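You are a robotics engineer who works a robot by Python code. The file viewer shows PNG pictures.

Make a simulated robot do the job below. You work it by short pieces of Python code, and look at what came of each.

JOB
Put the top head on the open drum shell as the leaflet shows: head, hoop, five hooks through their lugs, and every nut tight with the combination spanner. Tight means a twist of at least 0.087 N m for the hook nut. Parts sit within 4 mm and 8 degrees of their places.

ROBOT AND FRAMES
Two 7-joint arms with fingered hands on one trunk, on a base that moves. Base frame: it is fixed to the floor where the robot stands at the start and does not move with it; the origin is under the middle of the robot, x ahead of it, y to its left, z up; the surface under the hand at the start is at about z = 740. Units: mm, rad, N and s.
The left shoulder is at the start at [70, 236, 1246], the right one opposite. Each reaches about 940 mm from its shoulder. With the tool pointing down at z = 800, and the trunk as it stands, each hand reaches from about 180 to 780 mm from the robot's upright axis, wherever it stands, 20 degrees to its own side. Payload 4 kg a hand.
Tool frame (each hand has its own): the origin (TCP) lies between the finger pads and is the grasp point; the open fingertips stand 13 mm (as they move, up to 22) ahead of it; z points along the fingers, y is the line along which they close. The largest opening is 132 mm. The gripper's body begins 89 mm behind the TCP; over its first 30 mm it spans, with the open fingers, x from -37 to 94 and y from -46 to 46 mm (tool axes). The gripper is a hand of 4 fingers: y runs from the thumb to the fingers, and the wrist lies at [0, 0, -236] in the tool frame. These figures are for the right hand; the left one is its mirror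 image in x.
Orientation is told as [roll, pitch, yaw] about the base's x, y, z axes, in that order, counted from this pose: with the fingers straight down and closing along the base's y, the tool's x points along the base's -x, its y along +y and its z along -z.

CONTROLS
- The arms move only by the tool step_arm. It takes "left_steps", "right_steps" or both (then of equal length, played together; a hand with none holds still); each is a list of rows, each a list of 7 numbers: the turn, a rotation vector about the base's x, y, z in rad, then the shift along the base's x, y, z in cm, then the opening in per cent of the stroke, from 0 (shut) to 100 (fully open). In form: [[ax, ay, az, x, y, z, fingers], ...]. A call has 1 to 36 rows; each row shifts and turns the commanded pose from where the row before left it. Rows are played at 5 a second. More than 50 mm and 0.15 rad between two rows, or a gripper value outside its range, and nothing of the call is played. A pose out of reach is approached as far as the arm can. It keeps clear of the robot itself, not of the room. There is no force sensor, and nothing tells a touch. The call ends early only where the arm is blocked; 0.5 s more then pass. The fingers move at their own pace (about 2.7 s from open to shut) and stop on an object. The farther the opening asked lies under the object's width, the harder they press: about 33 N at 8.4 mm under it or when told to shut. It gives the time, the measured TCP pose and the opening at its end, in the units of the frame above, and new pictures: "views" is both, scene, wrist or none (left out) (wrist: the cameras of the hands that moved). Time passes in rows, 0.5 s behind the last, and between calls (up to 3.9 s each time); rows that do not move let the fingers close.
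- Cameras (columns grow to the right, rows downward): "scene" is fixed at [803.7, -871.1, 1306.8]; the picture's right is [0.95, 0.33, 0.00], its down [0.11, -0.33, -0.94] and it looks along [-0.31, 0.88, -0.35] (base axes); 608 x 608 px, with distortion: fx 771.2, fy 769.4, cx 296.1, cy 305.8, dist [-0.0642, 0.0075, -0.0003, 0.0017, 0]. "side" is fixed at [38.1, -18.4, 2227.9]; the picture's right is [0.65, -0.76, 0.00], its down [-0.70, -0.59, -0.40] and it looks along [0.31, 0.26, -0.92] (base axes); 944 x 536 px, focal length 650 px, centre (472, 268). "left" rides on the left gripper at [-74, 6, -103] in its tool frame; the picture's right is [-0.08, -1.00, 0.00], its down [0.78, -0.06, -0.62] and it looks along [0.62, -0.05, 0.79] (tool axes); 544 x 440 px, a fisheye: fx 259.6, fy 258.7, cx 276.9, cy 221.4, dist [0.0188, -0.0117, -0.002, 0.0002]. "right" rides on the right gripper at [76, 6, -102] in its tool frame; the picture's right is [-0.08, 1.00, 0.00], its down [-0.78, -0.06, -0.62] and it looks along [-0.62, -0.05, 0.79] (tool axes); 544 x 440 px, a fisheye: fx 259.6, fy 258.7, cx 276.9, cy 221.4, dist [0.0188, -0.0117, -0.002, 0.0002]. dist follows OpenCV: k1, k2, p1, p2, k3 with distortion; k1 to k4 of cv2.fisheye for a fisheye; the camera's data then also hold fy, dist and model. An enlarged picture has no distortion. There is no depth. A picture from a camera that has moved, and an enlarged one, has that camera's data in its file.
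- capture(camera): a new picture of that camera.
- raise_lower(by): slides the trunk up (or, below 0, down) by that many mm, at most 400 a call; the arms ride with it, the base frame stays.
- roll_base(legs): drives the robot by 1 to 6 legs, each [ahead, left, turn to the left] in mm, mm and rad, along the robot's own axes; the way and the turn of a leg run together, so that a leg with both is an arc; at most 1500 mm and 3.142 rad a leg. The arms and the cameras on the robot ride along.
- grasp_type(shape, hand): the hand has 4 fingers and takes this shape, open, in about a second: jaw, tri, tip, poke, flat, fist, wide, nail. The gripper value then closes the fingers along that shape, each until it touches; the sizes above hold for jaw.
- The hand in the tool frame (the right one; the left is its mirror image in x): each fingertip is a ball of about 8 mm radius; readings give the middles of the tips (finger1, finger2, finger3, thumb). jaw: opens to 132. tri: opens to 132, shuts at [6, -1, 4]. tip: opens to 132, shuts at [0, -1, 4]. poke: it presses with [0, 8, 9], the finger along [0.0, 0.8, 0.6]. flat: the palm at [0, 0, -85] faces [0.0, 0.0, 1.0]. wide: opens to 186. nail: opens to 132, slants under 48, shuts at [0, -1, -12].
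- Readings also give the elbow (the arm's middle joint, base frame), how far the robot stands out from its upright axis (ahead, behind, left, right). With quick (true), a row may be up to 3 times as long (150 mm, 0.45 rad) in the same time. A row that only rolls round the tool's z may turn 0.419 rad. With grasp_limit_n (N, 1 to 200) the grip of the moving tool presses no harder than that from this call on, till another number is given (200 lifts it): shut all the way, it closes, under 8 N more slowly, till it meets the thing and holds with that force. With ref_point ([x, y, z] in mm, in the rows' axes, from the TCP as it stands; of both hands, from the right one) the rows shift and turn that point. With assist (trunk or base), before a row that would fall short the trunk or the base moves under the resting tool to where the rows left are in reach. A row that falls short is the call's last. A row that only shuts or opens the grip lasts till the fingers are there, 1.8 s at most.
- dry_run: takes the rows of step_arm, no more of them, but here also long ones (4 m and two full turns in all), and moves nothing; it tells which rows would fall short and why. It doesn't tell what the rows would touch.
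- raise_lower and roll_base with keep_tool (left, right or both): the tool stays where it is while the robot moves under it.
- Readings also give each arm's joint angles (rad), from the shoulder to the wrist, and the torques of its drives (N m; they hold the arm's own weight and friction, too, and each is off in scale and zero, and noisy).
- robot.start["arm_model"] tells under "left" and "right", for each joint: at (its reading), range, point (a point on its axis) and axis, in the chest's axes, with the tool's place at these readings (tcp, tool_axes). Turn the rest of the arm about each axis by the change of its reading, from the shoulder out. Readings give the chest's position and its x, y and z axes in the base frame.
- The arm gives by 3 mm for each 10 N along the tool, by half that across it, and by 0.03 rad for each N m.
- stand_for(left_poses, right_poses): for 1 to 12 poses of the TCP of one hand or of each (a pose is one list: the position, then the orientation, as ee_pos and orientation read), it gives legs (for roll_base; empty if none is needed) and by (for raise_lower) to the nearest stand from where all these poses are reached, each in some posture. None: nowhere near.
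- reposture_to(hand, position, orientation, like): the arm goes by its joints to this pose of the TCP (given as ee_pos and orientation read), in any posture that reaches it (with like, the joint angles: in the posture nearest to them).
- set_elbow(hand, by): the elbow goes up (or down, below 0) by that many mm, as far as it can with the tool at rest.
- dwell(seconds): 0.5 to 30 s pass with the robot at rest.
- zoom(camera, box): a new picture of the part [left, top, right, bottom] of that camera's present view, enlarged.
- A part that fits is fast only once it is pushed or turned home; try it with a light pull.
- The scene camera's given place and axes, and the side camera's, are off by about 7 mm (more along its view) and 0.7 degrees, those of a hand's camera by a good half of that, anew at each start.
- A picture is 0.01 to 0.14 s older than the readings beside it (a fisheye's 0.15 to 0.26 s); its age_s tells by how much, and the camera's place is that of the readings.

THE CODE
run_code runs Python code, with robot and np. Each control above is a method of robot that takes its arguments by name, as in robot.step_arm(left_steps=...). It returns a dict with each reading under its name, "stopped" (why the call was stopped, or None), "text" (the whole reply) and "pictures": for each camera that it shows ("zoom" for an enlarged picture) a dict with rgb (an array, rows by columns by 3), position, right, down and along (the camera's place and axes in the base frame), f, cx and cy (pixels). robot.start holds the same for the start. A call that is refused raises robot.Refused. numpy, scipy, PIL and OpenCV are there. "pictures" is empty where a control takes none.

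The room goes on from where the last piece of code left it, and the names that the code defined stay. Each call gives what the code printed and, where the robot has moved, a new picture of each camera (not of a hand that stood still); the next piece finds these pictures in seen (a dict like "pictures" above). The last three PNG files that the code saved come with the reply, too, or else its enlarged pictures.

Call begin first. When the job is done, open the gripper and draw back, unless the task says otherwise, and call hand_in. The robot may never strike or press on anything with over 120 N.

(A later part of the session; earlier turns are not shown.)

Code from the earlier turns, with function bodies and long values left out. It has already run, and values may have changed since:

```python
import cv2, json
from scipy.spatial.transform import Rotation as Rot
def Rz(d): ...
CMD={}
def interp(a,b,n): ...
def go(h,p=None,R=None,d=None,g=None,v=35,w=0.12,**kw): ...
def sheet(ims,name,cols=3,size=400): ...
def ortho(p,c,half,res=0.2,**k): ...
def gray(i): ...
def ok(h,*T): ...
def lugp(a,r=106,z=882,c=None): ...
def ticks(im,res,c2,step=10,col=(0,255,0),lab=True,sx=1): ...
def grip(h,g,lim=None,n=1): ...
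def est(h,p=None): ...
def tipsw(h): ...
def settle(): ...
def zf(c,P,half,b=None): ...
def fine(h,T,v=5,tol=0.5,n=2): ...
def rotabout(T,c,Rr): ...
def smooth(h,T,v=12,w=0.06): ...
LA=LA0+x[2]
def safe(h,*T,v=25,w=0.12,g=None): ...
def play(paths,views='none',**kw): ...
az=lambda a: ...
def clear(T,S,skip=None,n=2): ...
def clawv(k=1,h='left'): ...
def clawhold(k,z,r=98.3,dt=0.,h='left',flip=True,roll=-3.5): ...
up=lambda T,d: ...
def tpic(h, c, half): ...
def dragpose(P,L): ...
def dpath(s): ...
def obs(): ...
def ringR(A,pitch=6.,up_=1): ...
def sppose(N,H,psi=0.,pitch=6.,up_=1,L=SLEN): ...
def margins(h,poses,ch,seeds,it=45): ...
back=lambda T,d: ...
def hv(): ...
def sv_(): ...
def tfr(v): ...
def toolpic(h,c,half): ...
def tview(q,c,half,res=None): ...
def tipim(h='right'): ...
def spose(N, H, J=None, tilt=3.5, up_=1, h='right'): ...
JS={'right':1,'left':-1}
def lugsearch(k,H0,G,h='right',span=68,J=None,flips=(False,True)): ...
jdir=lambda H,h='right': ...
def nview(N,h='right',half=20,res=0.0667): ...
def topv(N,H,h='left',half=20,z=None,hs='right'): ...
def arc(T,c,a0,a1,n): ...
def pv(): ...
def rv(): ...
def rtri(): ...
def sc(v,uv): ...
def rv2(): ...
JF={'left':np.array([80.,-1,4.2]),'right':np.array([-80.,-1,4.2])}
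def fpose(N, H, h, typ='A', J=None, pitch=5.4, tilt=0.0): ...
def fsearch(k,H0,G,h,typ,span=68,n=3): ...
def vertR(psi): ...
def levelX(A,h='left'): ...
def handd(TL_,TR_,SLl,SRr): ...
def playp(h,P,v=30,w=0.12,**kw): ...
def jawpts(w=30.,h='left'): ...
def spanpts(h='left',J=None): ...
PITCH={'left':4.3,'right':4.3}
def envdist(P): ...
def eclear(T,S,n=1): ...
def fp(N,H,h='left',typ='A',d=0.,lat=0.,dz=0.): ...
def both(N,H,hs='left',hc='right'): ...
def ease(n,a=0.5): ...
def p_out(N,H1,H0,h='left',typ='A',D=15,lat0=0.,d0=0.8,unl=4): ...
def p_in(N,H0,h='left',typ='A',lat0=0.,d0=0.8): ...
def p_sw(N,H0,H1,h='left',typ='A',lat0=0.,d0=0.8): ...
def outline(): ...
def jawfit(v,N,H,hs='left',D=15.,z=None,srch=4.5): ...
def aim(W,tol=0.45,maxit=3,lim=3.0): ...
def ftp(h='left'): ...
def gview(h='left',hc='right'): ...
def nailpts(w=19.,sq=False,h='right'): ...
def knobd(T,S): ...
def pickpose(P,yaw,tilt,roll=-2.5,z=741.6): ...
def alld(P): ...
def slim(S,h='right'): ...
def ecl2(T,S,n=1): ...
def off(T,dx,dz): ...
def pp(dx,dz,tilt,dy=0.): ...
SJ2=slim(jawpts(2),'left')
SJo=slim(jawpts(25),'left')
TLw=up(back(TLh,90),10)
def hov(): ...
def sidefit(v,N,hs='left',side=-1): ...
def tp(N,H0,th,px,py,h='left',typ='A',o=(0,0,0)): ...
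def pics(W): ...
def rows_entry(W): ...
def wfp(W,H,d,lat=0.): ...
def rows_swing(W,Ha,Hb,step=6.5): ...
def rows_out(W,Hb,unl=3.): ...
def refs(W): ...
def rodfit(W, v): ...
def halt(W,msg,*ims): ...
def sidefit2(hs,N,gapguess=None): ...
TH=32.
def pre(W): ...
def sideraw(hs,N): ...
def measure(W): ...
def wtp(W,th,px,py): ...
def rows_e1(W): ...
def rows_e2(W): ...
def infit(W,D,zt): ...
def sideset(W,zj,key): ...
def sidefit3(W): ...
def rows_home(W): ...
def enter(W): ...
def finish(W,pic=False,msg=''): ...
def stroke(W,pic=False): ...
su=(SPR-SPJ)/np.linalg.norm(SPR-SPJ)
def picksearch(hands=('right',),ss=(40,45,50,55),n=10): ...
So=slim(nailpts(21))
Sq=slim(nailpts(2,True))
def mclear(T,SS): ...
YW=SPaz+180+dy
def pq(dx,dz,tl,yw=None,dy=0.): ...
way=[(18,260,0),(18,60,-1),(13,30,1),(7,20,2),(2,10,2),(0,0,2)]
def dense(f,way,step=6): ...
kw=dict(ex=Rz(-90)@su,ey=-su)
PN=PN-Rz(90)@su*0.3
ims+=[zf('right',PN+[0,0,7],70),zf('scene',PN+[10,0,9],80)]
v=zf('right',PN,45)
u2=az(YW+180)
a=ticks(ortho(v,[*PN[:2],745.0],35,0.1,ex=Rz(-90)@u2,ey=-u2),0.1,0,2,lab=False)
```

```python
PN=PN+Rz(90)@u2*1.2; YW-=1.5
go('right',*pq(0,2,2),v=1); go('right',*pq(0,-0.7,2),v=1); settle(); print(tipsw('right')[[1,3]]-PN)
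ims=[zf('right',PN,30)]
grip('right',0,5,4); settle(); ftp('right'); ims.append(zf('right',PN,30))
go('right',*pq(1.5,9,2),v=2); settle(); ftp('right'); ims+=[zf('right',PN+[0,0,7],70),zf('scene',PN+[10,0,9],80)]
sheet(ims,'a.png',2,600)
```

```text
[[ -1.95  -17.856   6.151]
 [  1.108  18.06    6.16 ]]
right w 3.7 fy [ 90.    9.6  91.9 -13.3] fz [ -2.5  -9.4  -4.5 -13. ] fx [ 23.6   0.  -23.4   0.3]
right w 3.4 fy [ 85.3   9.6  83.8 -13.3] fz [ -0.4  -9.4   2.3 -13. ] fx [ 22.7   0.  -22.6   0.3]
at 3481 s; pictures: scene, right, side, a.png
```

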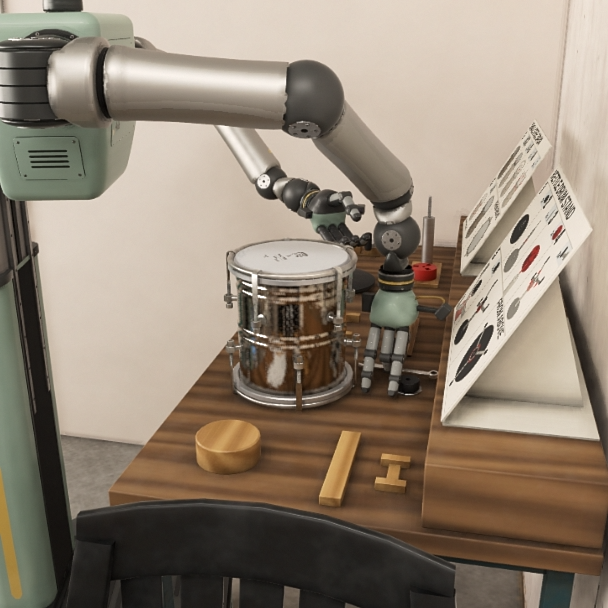

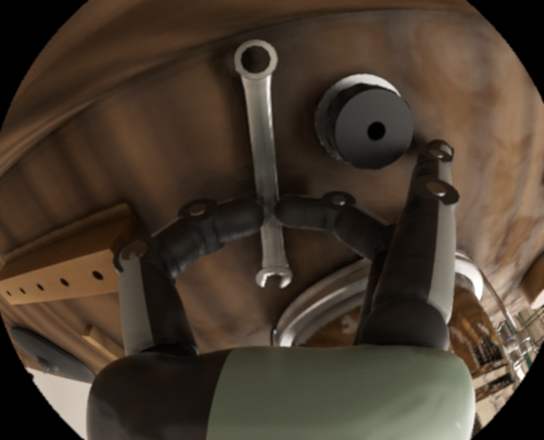

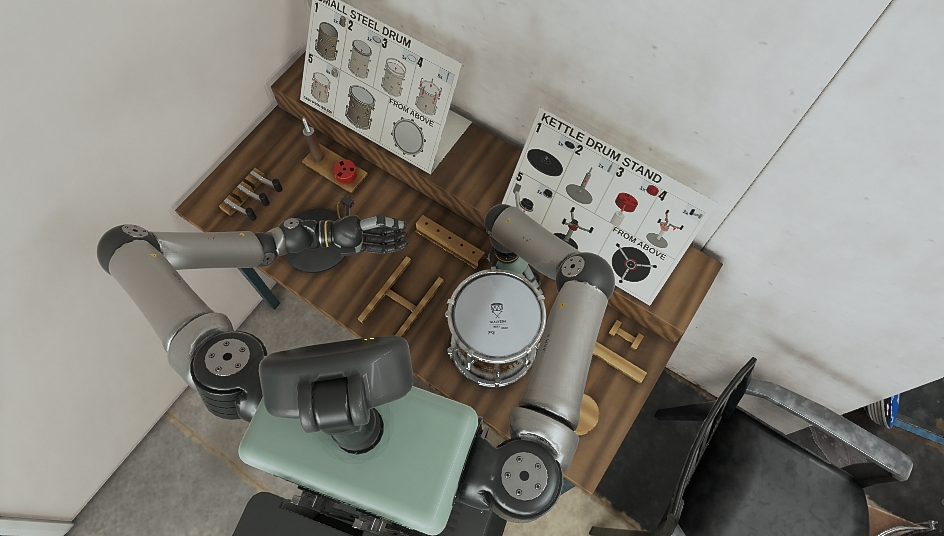

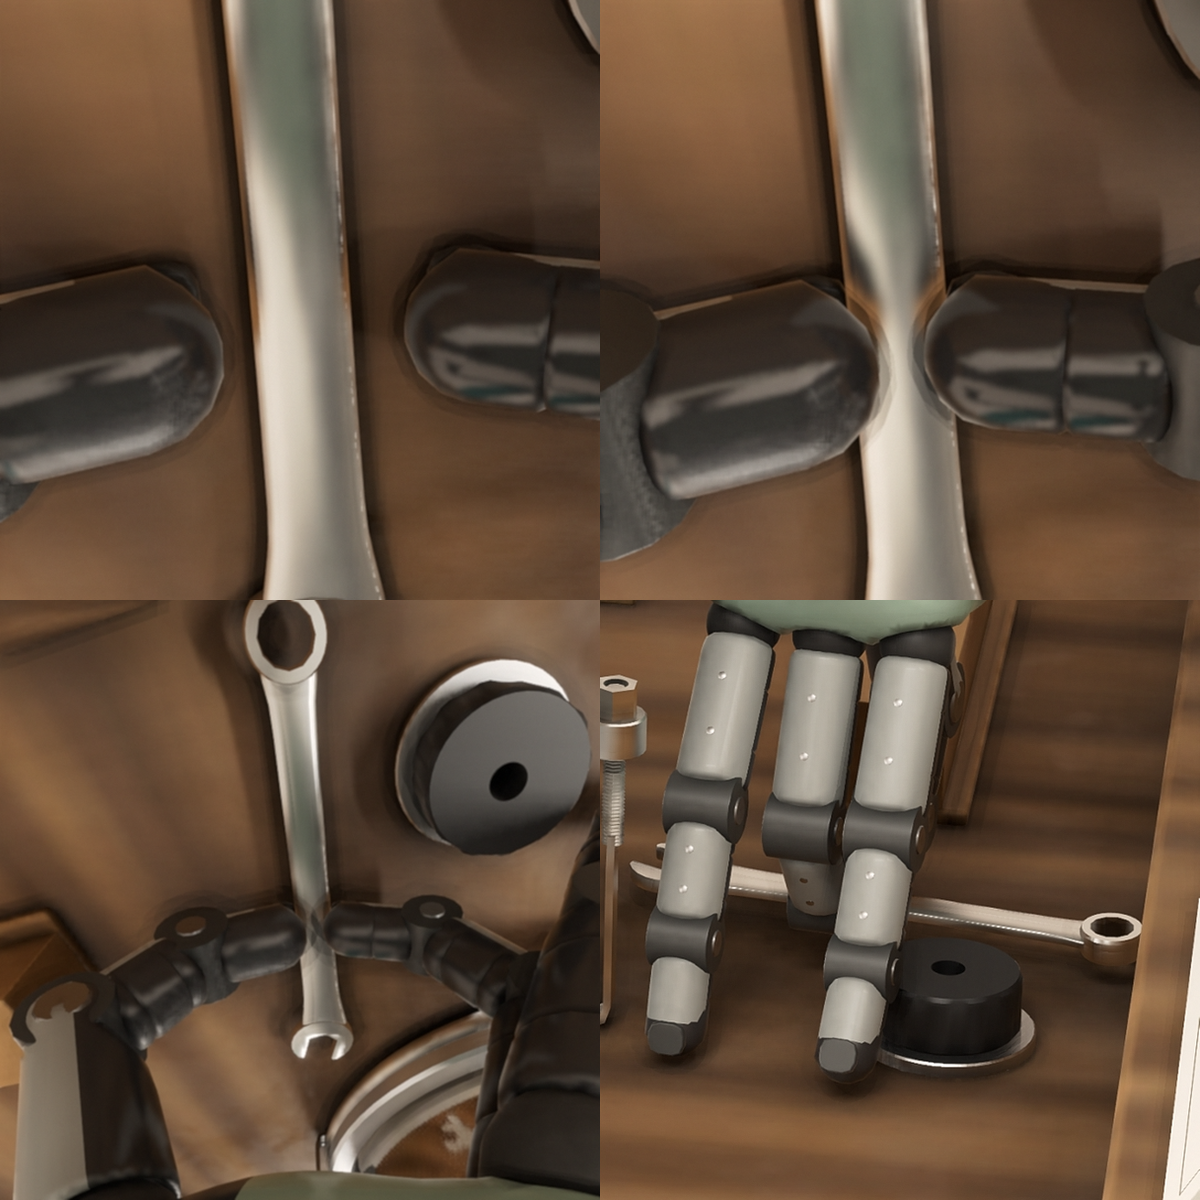

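```python
Sm=So.copy(); Sm[30:60]=0.3*So[30:60]+0.7*Sq[30:60]; Sm[:30]=Sq[:30]
SPn=np.array([[68,-1.5,-5,8.2],[-56,-1.5,-5,11]])
way=[(1.5,9,2,YW),(2,22,0,YW+2),(2,40,-3,YW+5),(2,60,-6,YW+6),(2,105,-8,YW+6),(10,135,-6,YW+6),(15,200,0,YW+8)]
PP=dense(pq,way,4); print(min(mclear(T,(Sm,)) for T in PP),min(mclear(T,(SPn,)) for T in PP)); assert min(mclear(T,(Sm,)) for T in PP)[0]>3
assert ok('right',*[pq(*w) for w in way]); play({'right':PP}); settle(); ftp('right')
HP=np.array([470.,420,890]); HH=45.; TRh=pickpose(HP,HH+180,2,z=HP[2]-2)
Tm=(np.array([575.,375,945]),pickpose(HP,200,2)[1]); Tm2=(np.array([510.,420,915]),pickpose(HP,220,2)[1])
SRs=np.r_[Sm,SPn]; PP=[]; a=CMD['right']
for b in (Tm,Tm2,TRh): PP+=interp(a,b,8); a=b
m=np.array([[clear(T,SRs)[0][0],eclear(T,SRs)[0][0],handd(CMD['left'],T,SJo,SRs)] for T in PP]); print(m.min(0)); assert m.min()>10
for T in (Tm,Tm2,TRh): smooth('right',T,v=12,w=0.06)
safe('left',TLw,v=12); settle(); ftp('right')
t,R=est('right'); c=t+R@[40,-1.5,-4]
vr=zf('right',c,50); vl=zf('left',c,70)
sheet([ticks(ortho(vr,c+[0,0,1.75],45,0.1286,ex=-az(HH),ey=az(HH+90)),0.1286,0,5,lab=False),ticks(ortho(vl,c,45,0.1286,ex=az(HH+180),ey=(0,0,-1)),0.1286,c[2],5)],'a.png',2,700); print(c,vl['position'])
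```

```text
(8.0, 'knob', 0) (0.8, 'shelf', 0)
right w 2.6 fy [ 85.3   9.6  83.8 -13.3] fz [ -0.4  -9.4   2.3 -11.9] fx [ 22.7   0.  -22.6   0.6]
[22.1   62.8   32.321]
right w 2.6 fy [ 85.3   9.6  83.8 -13.3] fz [ -0.4  -9.4   2.3 -11.9] fx [ 22.7   0.  -22.6   0.6]
[496.623 450.034 890.741] [425.104 648.554 907.512]
at 3500 s; pictures: scene, right, left, side, a.png
```

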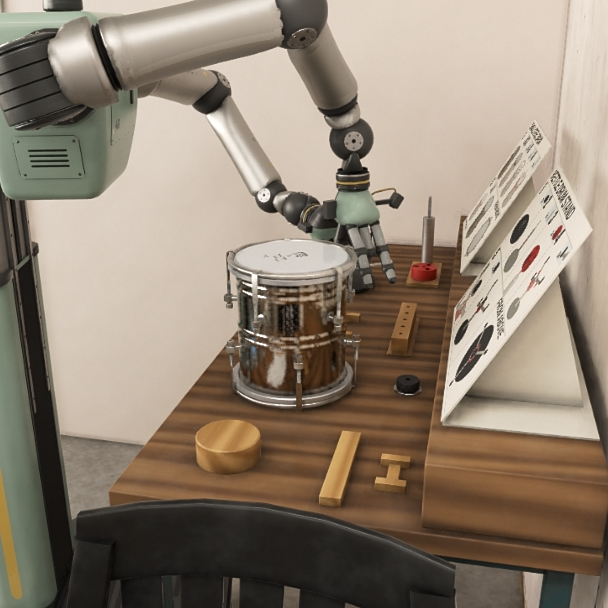

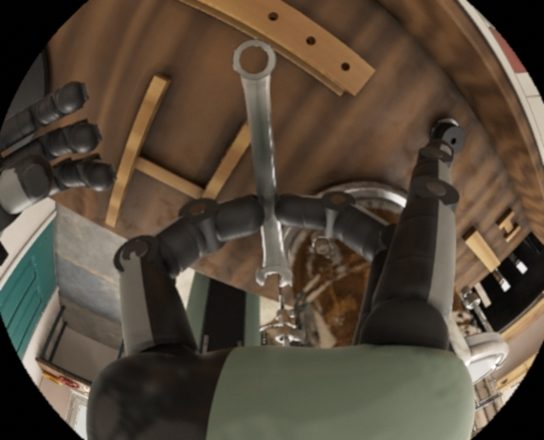

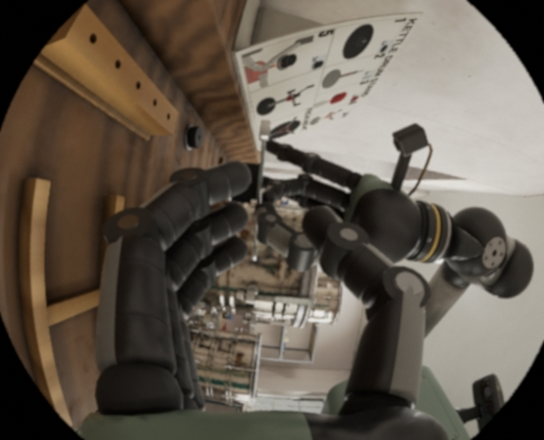

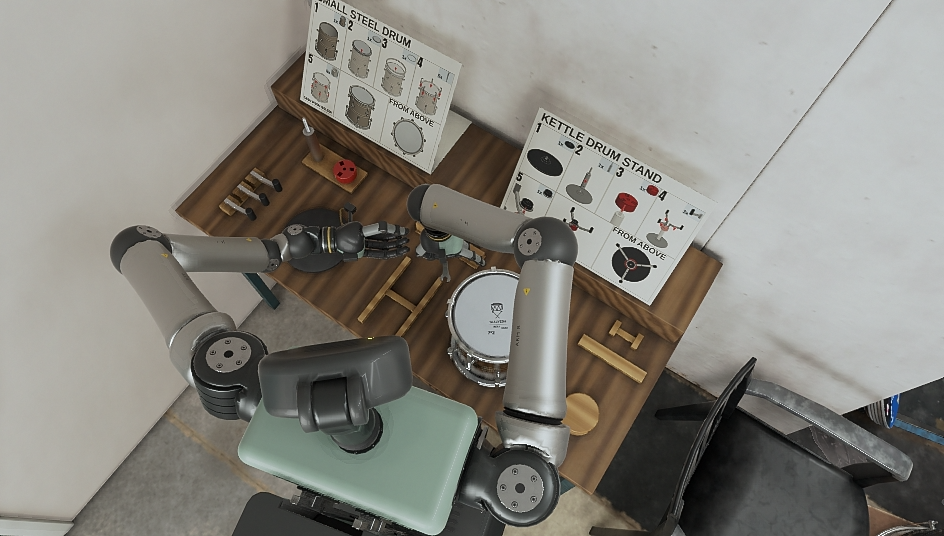

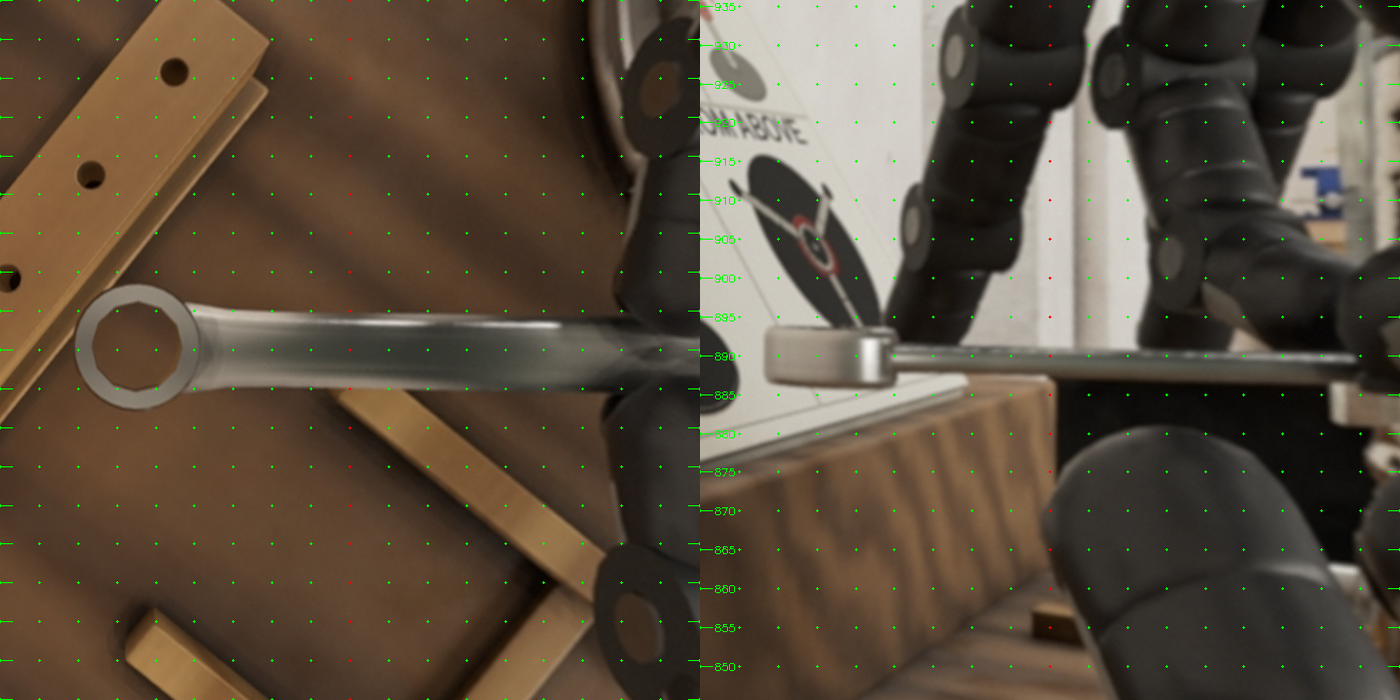

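```python
RG=c+27.8*az(45)-0.5*az(135); RG[2]=890.0; HH=43.9
JF['left']=np.array([101,-0.8,4.8]); JS['left']=1     # blank side up now
def rolled(T,c,H,pitch,roll): return rotabout(T,c,Rot.from_rotvec(az(H-90)*np.radians(pitch)+az(H)*np.radians(roll)).as_matrix())
TLh=rolled(fp(RG-az(HH)*124,HH),RG,HH,1.5,2.5); print(handd(TLh,est('right'),SJo,Sq),TLh[1][:,0],TLh[1][:,2])
safe('left',back(TLh,60),v=12,w=0.05); go('left',*back(TLh,15),v=8); print(fine('left',TLh,v=4)); grip('left',10,lim=8); settle(); ftp()
sheet(hov(),'a.png',2,700)
```

```text
20.113541561582498 [-0.721 -0.693 -0.026] [ 0.69  -0.714 -0.118]
[-0.371  0.15  -0.213]
left w 12.7 fy [ 14.5  15.6  13.9 -15.9] fz [5.2 4.6 6.  3.2] fx [-23.    1.   22.7   0. ]
at 3508 s; pictures: scene, left, side, a.png
```

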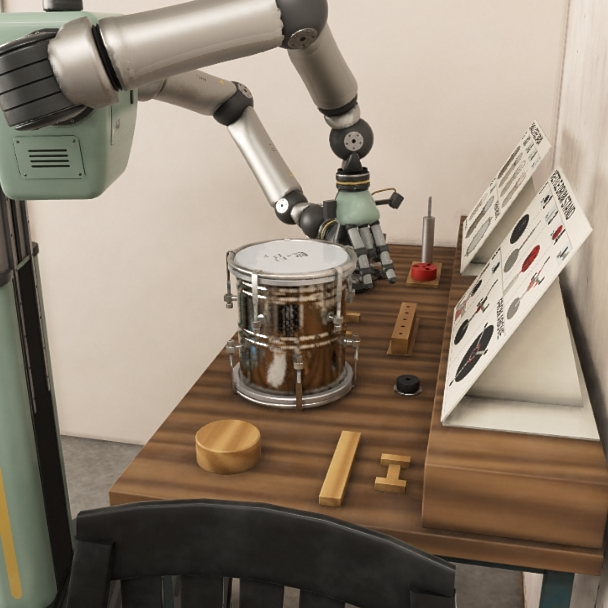

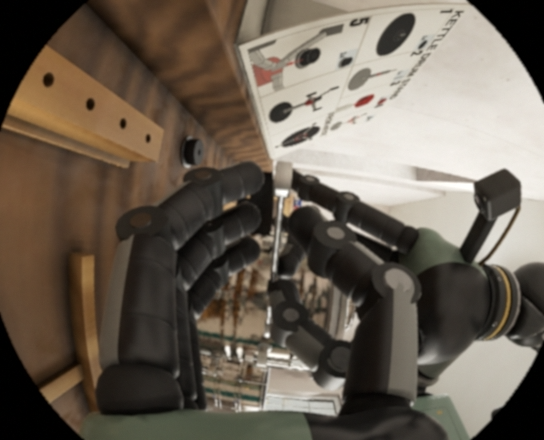

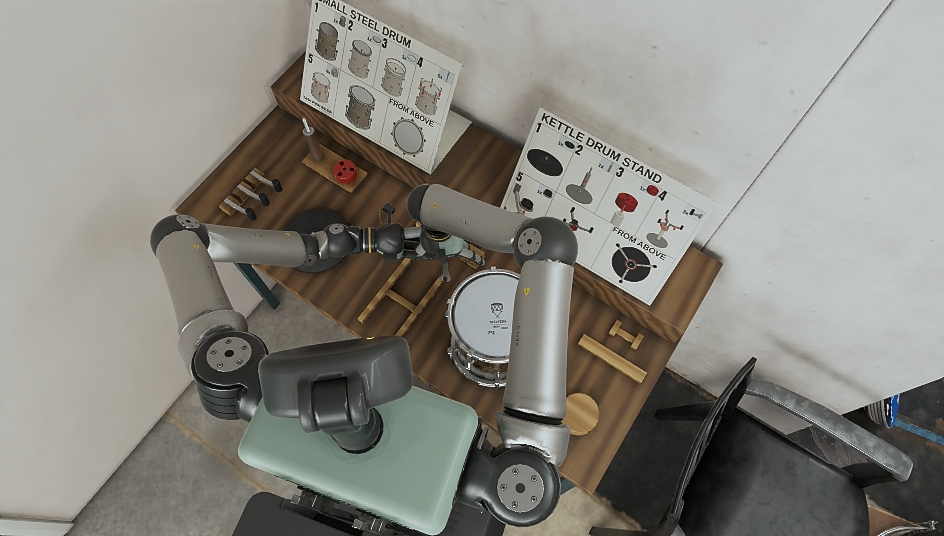

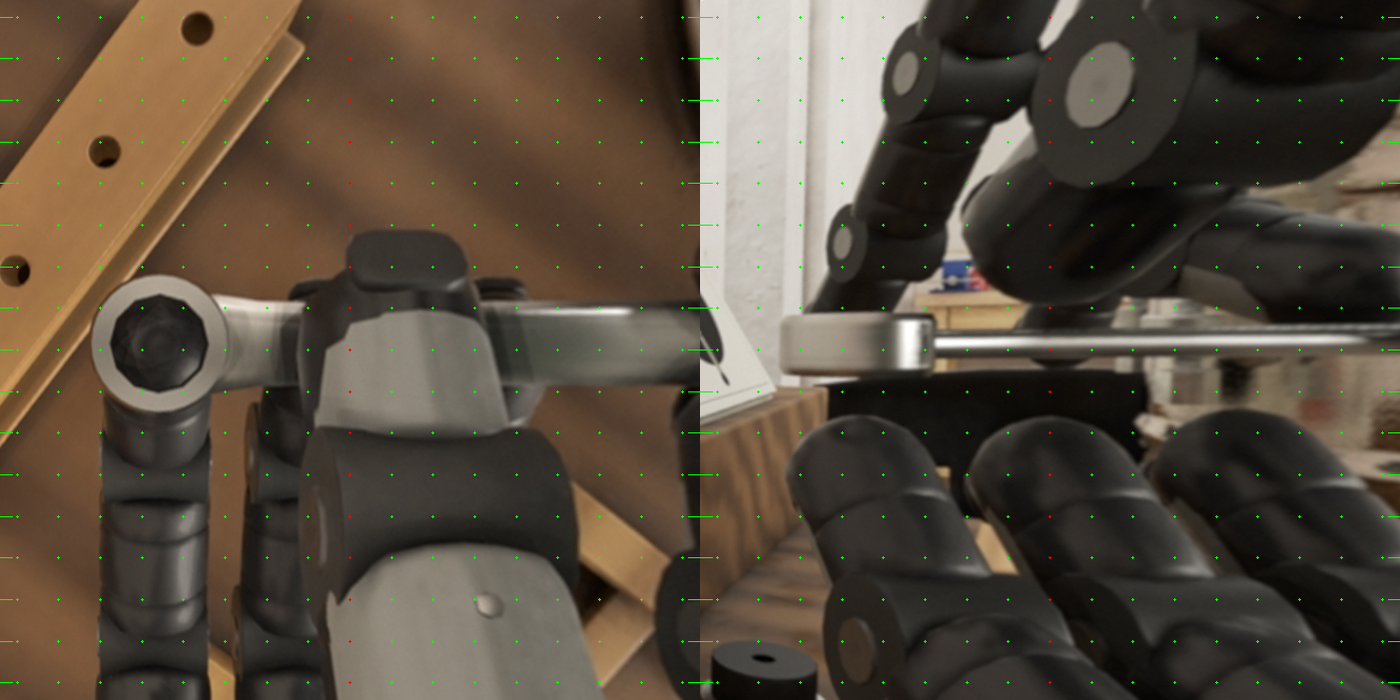

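```python
R=CMD['left'][1]; go('left',d=R@np.array([0,-0.8,0.6]),v=1); settle()
grip('left',0,8,4); settle(); ftp(); ims=hov()
grip('right',7,n=2); grip('right',14,n=2); go('right',d=[0,0,20],v=5); go('right',d=[0,0,50],v=15)
go('left',*fp(RG-az(HH)*124,HH),v=2,w=0.02); settle()
t,R=est('left'); Jw=t+R@JF['left']
Tv=(np.r_[Jw[:2]-az(45)[:2]*30,985.],pickpose(HP,222,0)[1]); assert clear(Tv,So)[0][0]>10; safe('right',up(CMD['right'],30),Tv,v=20); settle()
vr=zf('right',Jw,30); vl=zf('left',Jw,25); ftp()
ims+=[ticks(ortho(vr,Jw+[0,0,2.15],21,0.07,ex=R[:,0],ey=az(HH+90)),0.07,0,2,lab=False),ticks(ortho(vl,Jw,21,0.07,ex=R[:,0],ey=R[:,1]),0.07,0,2,lab=False)]+hov()
sheet(ims,'a.png',2,600)
```

```text
left w 0.9 fy [  8.1   7.1   7.1 -10.2] fz [5.1 4.9 4.9 2.3] fx [-23.1  -0.1  22.8   0.2]
left w 0.9 fy [  8.1   7.1   7.1 -10.2] fz [5.1 4.9 4.9 2.3] fx [-23.1  -0.1  22.8   0.2]
at 3520 s; pictures: scene, right, left, side, a.png
```

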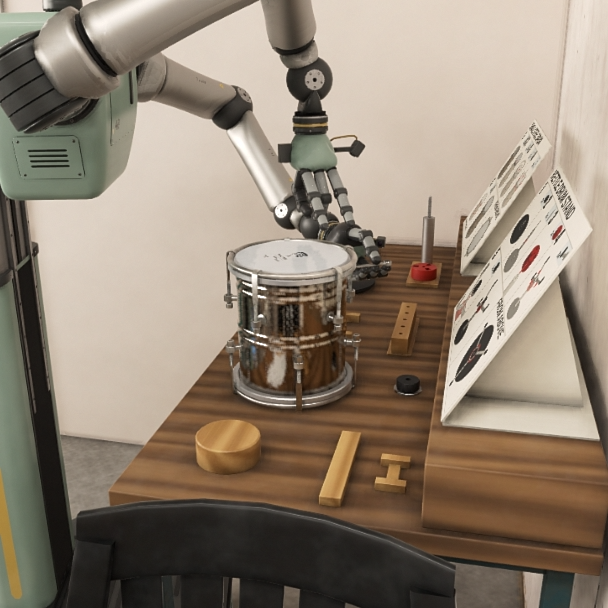

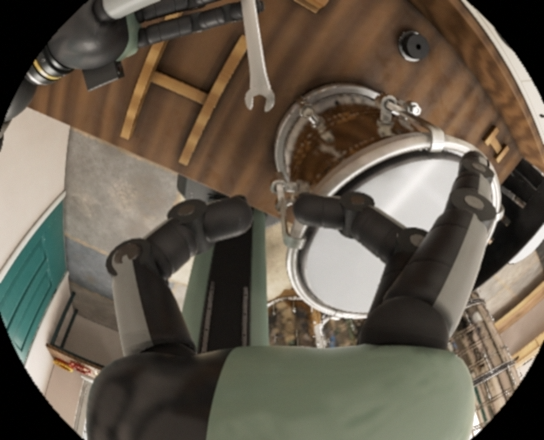

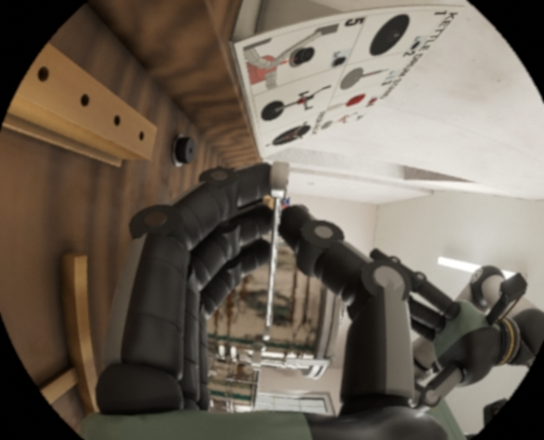

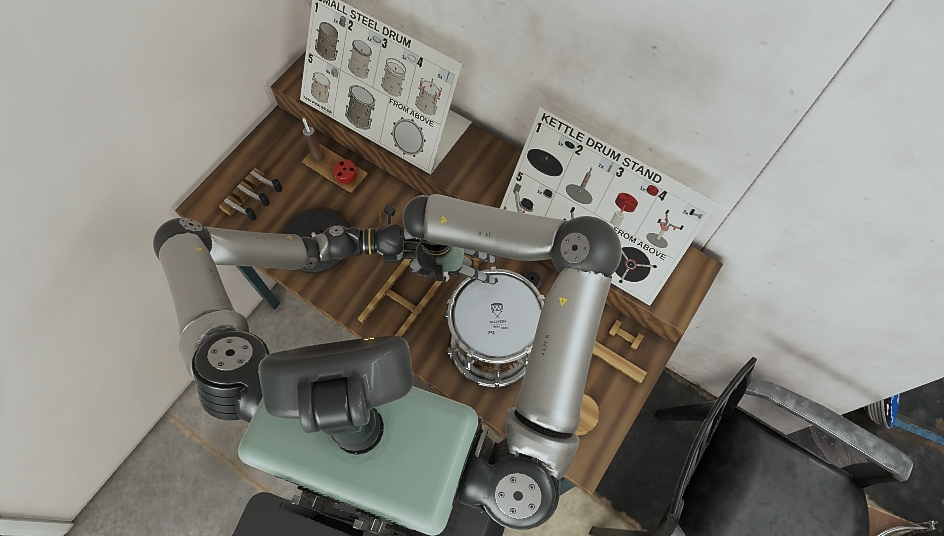

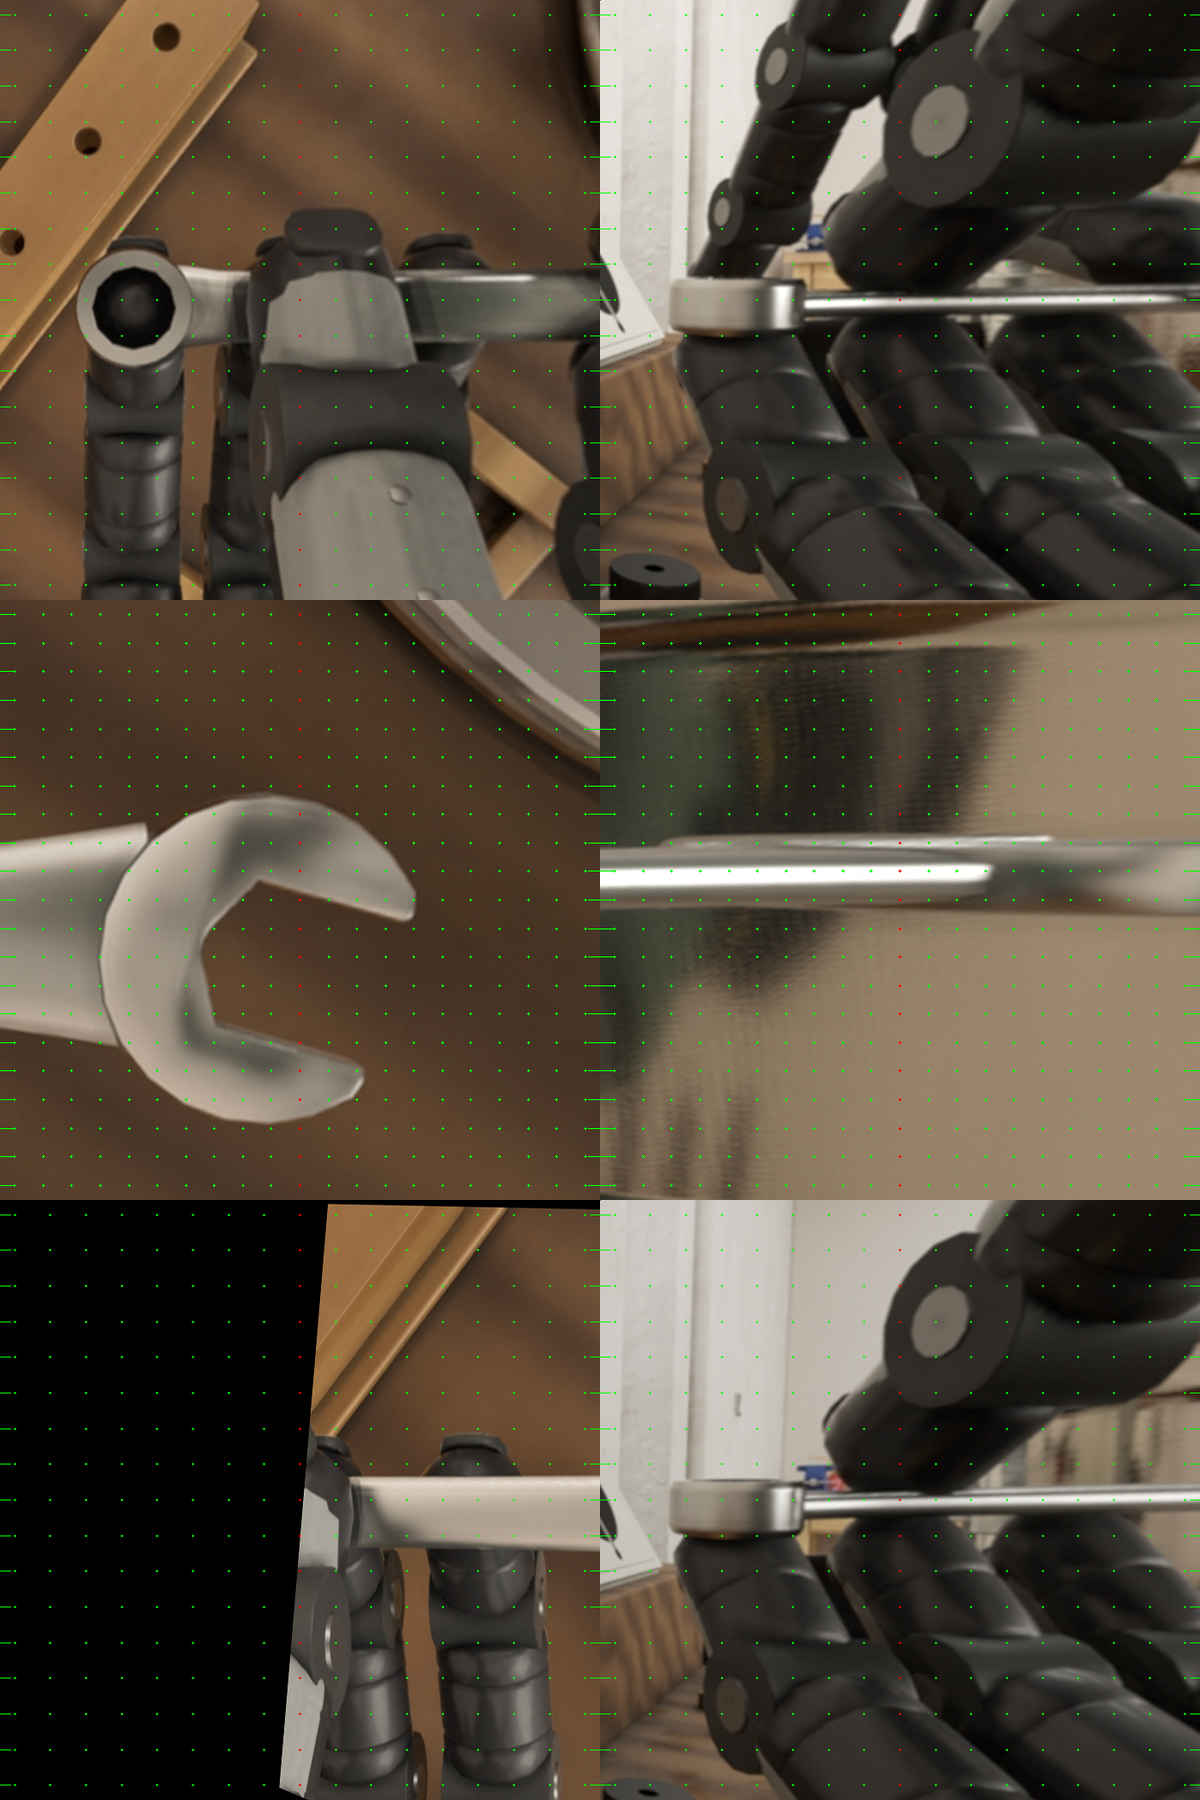

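```python
JF['left']=np.array([100.3,-2.6,0.2]); PITCH['left']=6.5; SW=np.r_[SJ2,spanpts()]
N3=lugp(LA[3],105.3,872.4)
Tc=clawhold(3,962,r=100.3,dt=-0.5,h='right',flip=True,roll=-3.0)
safe('right',up(CMD['right'],25),up(Tc,45),v=20)
Ta=fp(N3,50,d=35,dz=-8); PP=interp(CMD['left'],Ta,8); print(min(clear(T,SW,n=1)[0][0] for T in PP),min(handd(T,CMD['right'],SW,So) for T in PP))
safe('left',Ta,v=15); print(fine('right',up(Tc,12),v=8)); a=clawv(3,'right'); print(fine('right',Tc,v=3)); b=clawv(3,'right'); grip('right',0,lim=7,n=3); settle()
v,im=nview(N3,'left',half=16,res=0.053); print(np.degrees(np.arctan2(*(v['position']-N3)[[1,0]])))
sheet([im,b,clawv(3,'right'),topv(N3,50,h='right',half=20,hs='left')],'a.png',2,600); ftp(); ftp('right')
```

```text
13.6 123.2172792077423
[-0.565 -0.985 -0.623]
[-0.076  0.016 -0.069]
72.84493473416177
left w 0.2 fy [ 8.1  7.2  6.7 -9.1] fz [5.1 5.5 5.1 2.7] fx [-23.1  -0.5  22.7  -0.7]
right w 2.0 fy [ 82.7   6.5  78.9 -12.6] fz [  2.1 -10.2   2.8 -12.8] fx [ 22.4   0.4 -22.3   0.1]
at 3533 s; pictures: scene, right, left, side, a.png
```

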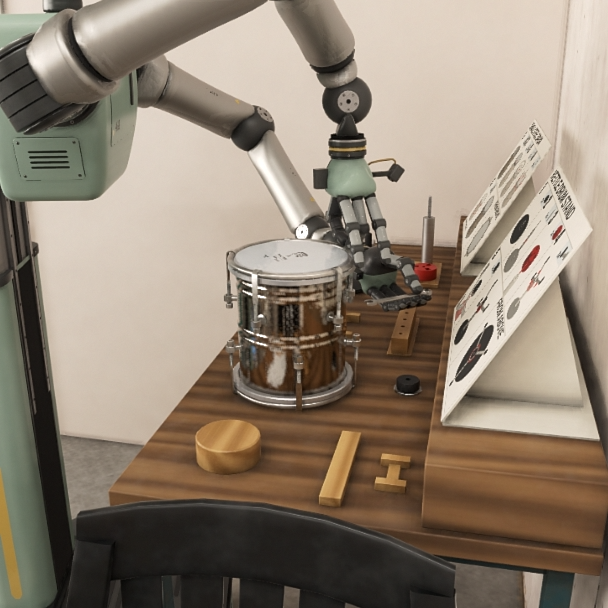

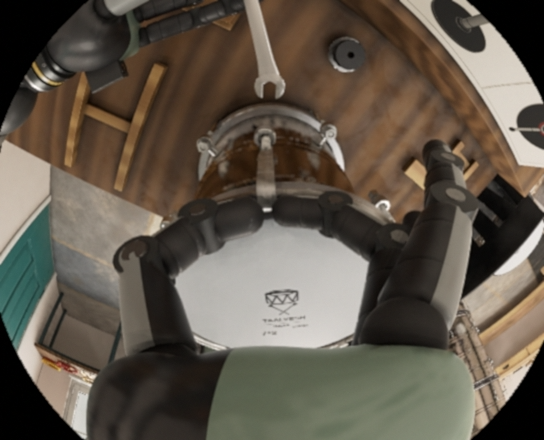

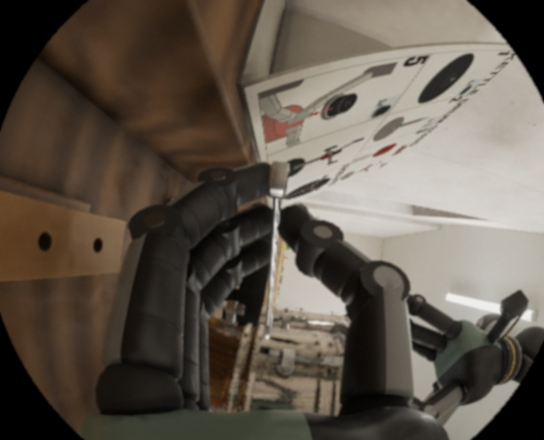

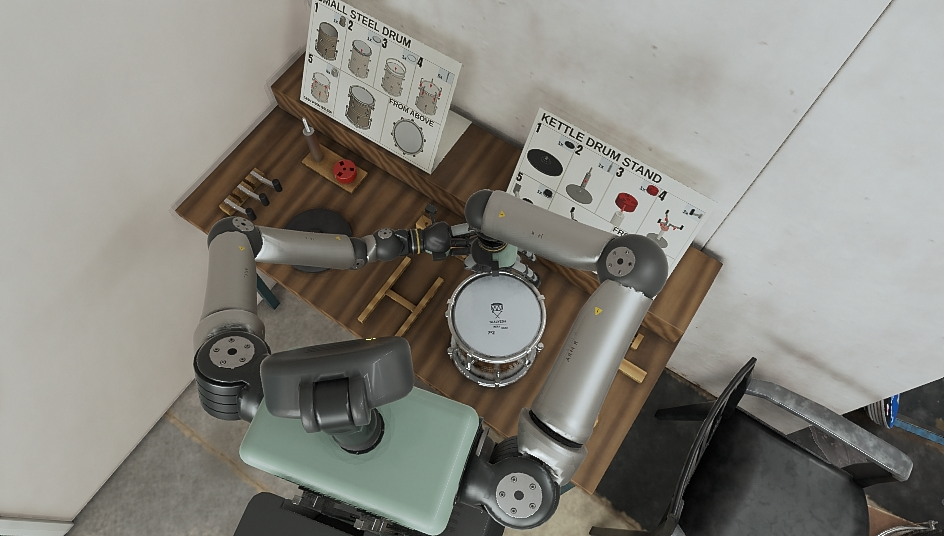

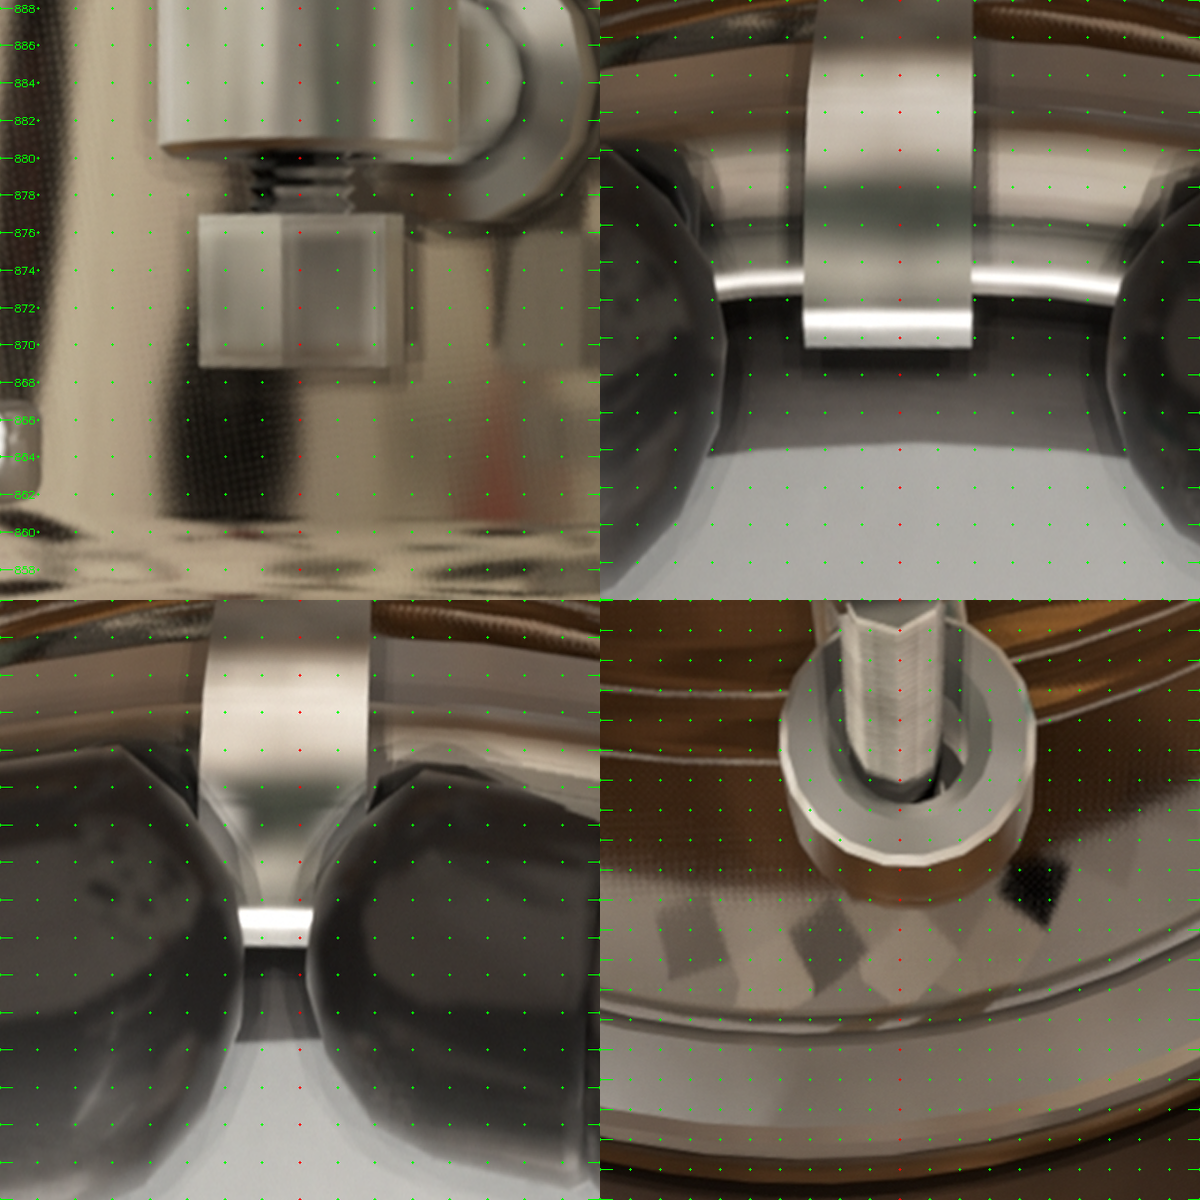

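```python
DH=2.8; PRE=1.8
def wfp(W,H,d,lat=0.):
    o=W['o']; return fp(W['N'],H,W['hs'],W['typ'],d=d-o[1],lat=lat+o[0],dz=o[2])
def rows_e1(W): return [wtp(W,TH,7.2,y) for y in (-7.5,-4.5,-2.2,-1.3)]+[wtp(W,TH,x,-1.3) for x in (6.0,4.9,4.1)]
def rows_e2(W): return [wtp(W,th,x,-1.3) for th,x in ((27,3.8),(20,3.6),(13,3.5),(6,5.2-PRE),(1,5.2-PRE),(0,5.2-PRE))]
def rows_home(W):
    P=[]; oe=W['oe'].copy()
    for s,(x,y) in zip((0.2,0.5,1),((4.2,0.4),(4.7,2.2),(5.1,6.8-DH))):
        W['oe']=oe*(1-s)+W['o']*s; W['oe'][1:]=W['o'][1:]; P.append(wtp(W,0,x,y))
    return P
def rows_swing(W,Ha,Hb,step=6.0):
    n=max(2,int(np.ceil(abs(Hb-Ha)/step))); return [wfp(W,Ha+(Hb-Ha)*s,DH) for s in ease(n,0.5)]
def rows_out(W,Hb,unl=3.):
    P=[wfp(W,Hb-unl,d) for d in (DH,DH+2,9,13,15)]; T,c=pre(W); n=max(2,int(np.ceil(abs(Hb-unl-W['H0']-TH)/7.)))
    c0=W['N']-jdir(Hb-unl,W['hs'])*15; r0=c0-W['N']; r1=c-W['N']; a0=np.degrees(np.arctan2(r0[1],r0[0])); da=(np.degrees(np.arctan2(r1[1],r1[0]))-a0+180)%360-180; o=W['o']
    for s in ease(n,0.3):
        cc=W['N']+az(a0+da*s)*(np.linalg.norm(r0)*(1-s)+np.linalg.norm(r1)*s+1.0*np.sin(np.pi*s)); P.append(fp(cc,Hb-unl+(W['H0']+TH-Hb+unl)*s,W['hs'],W['typ'],d=-o[1],lat=o[0],dz=o[2]))
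    return P
def ringraw(h):
    sg=np.sign(JF[h][0]); c=np.array([-23.*sg,0,4.8]); q=toolpic(h,c,20); return ortho(q,c,(18,10),0.1,ex=(sg,0,0),ey=(0,1,0))
def ringset(W):
    im=ringraw(W['hs']); W['rtpl']=gray(im)[100-36:100+37,180-110:180+120]; return im
def ringfit(W):
    im=ringraw(W['hs']); m=cv2.matchTemplate(gray(im),W['rtpl'],cv2.TM_CCOEFF_NORMED); j,i=np.unravel_index(m.argmax(),m.shape); W['rim']=im
    return (i-70)*0.1,(j-64)*0.1,float(m.max())
W=dict(N=lugp(LA[3],105.3,871.8),H0=18.,H1=80.,o=np.zeros(3),hs='left',hc='right',typ='A',n=9,gap=3.45,sw=62.,ang0=0.)
P=[pre(W)[0]]; T,c_=pre(W); go('left',*fp(c_,W['H0']+TH+15,d=8),v=6,w=0.08); go('left',*T,v=5,w=0.1); settle()
refs(W); s=sideraw('left',W['N']); r_=ringset(W)
v=zf('right',W['N'],32); f=jawfit(v,c_+jdir(W['H0']+TH,'left')*15,W['H0']+TH,'left',srch=5); print({k:round(float(x),2) for k,x in f.items() if k!='im'},s['zl'],s['J0'])
sheet([ticks(s['im'],0.07,s['c'][2],2),f['im'],s['im2'],r_],'a.png',2,600)
```

```text
{'lat': 1.42, 'dep': -1.08, 'ang': -1.5, 's': 2.52} 879.5999999999999 [505.793 305.653 870.279]
at 3537 s; pictures: scene, left, side, a.png
```

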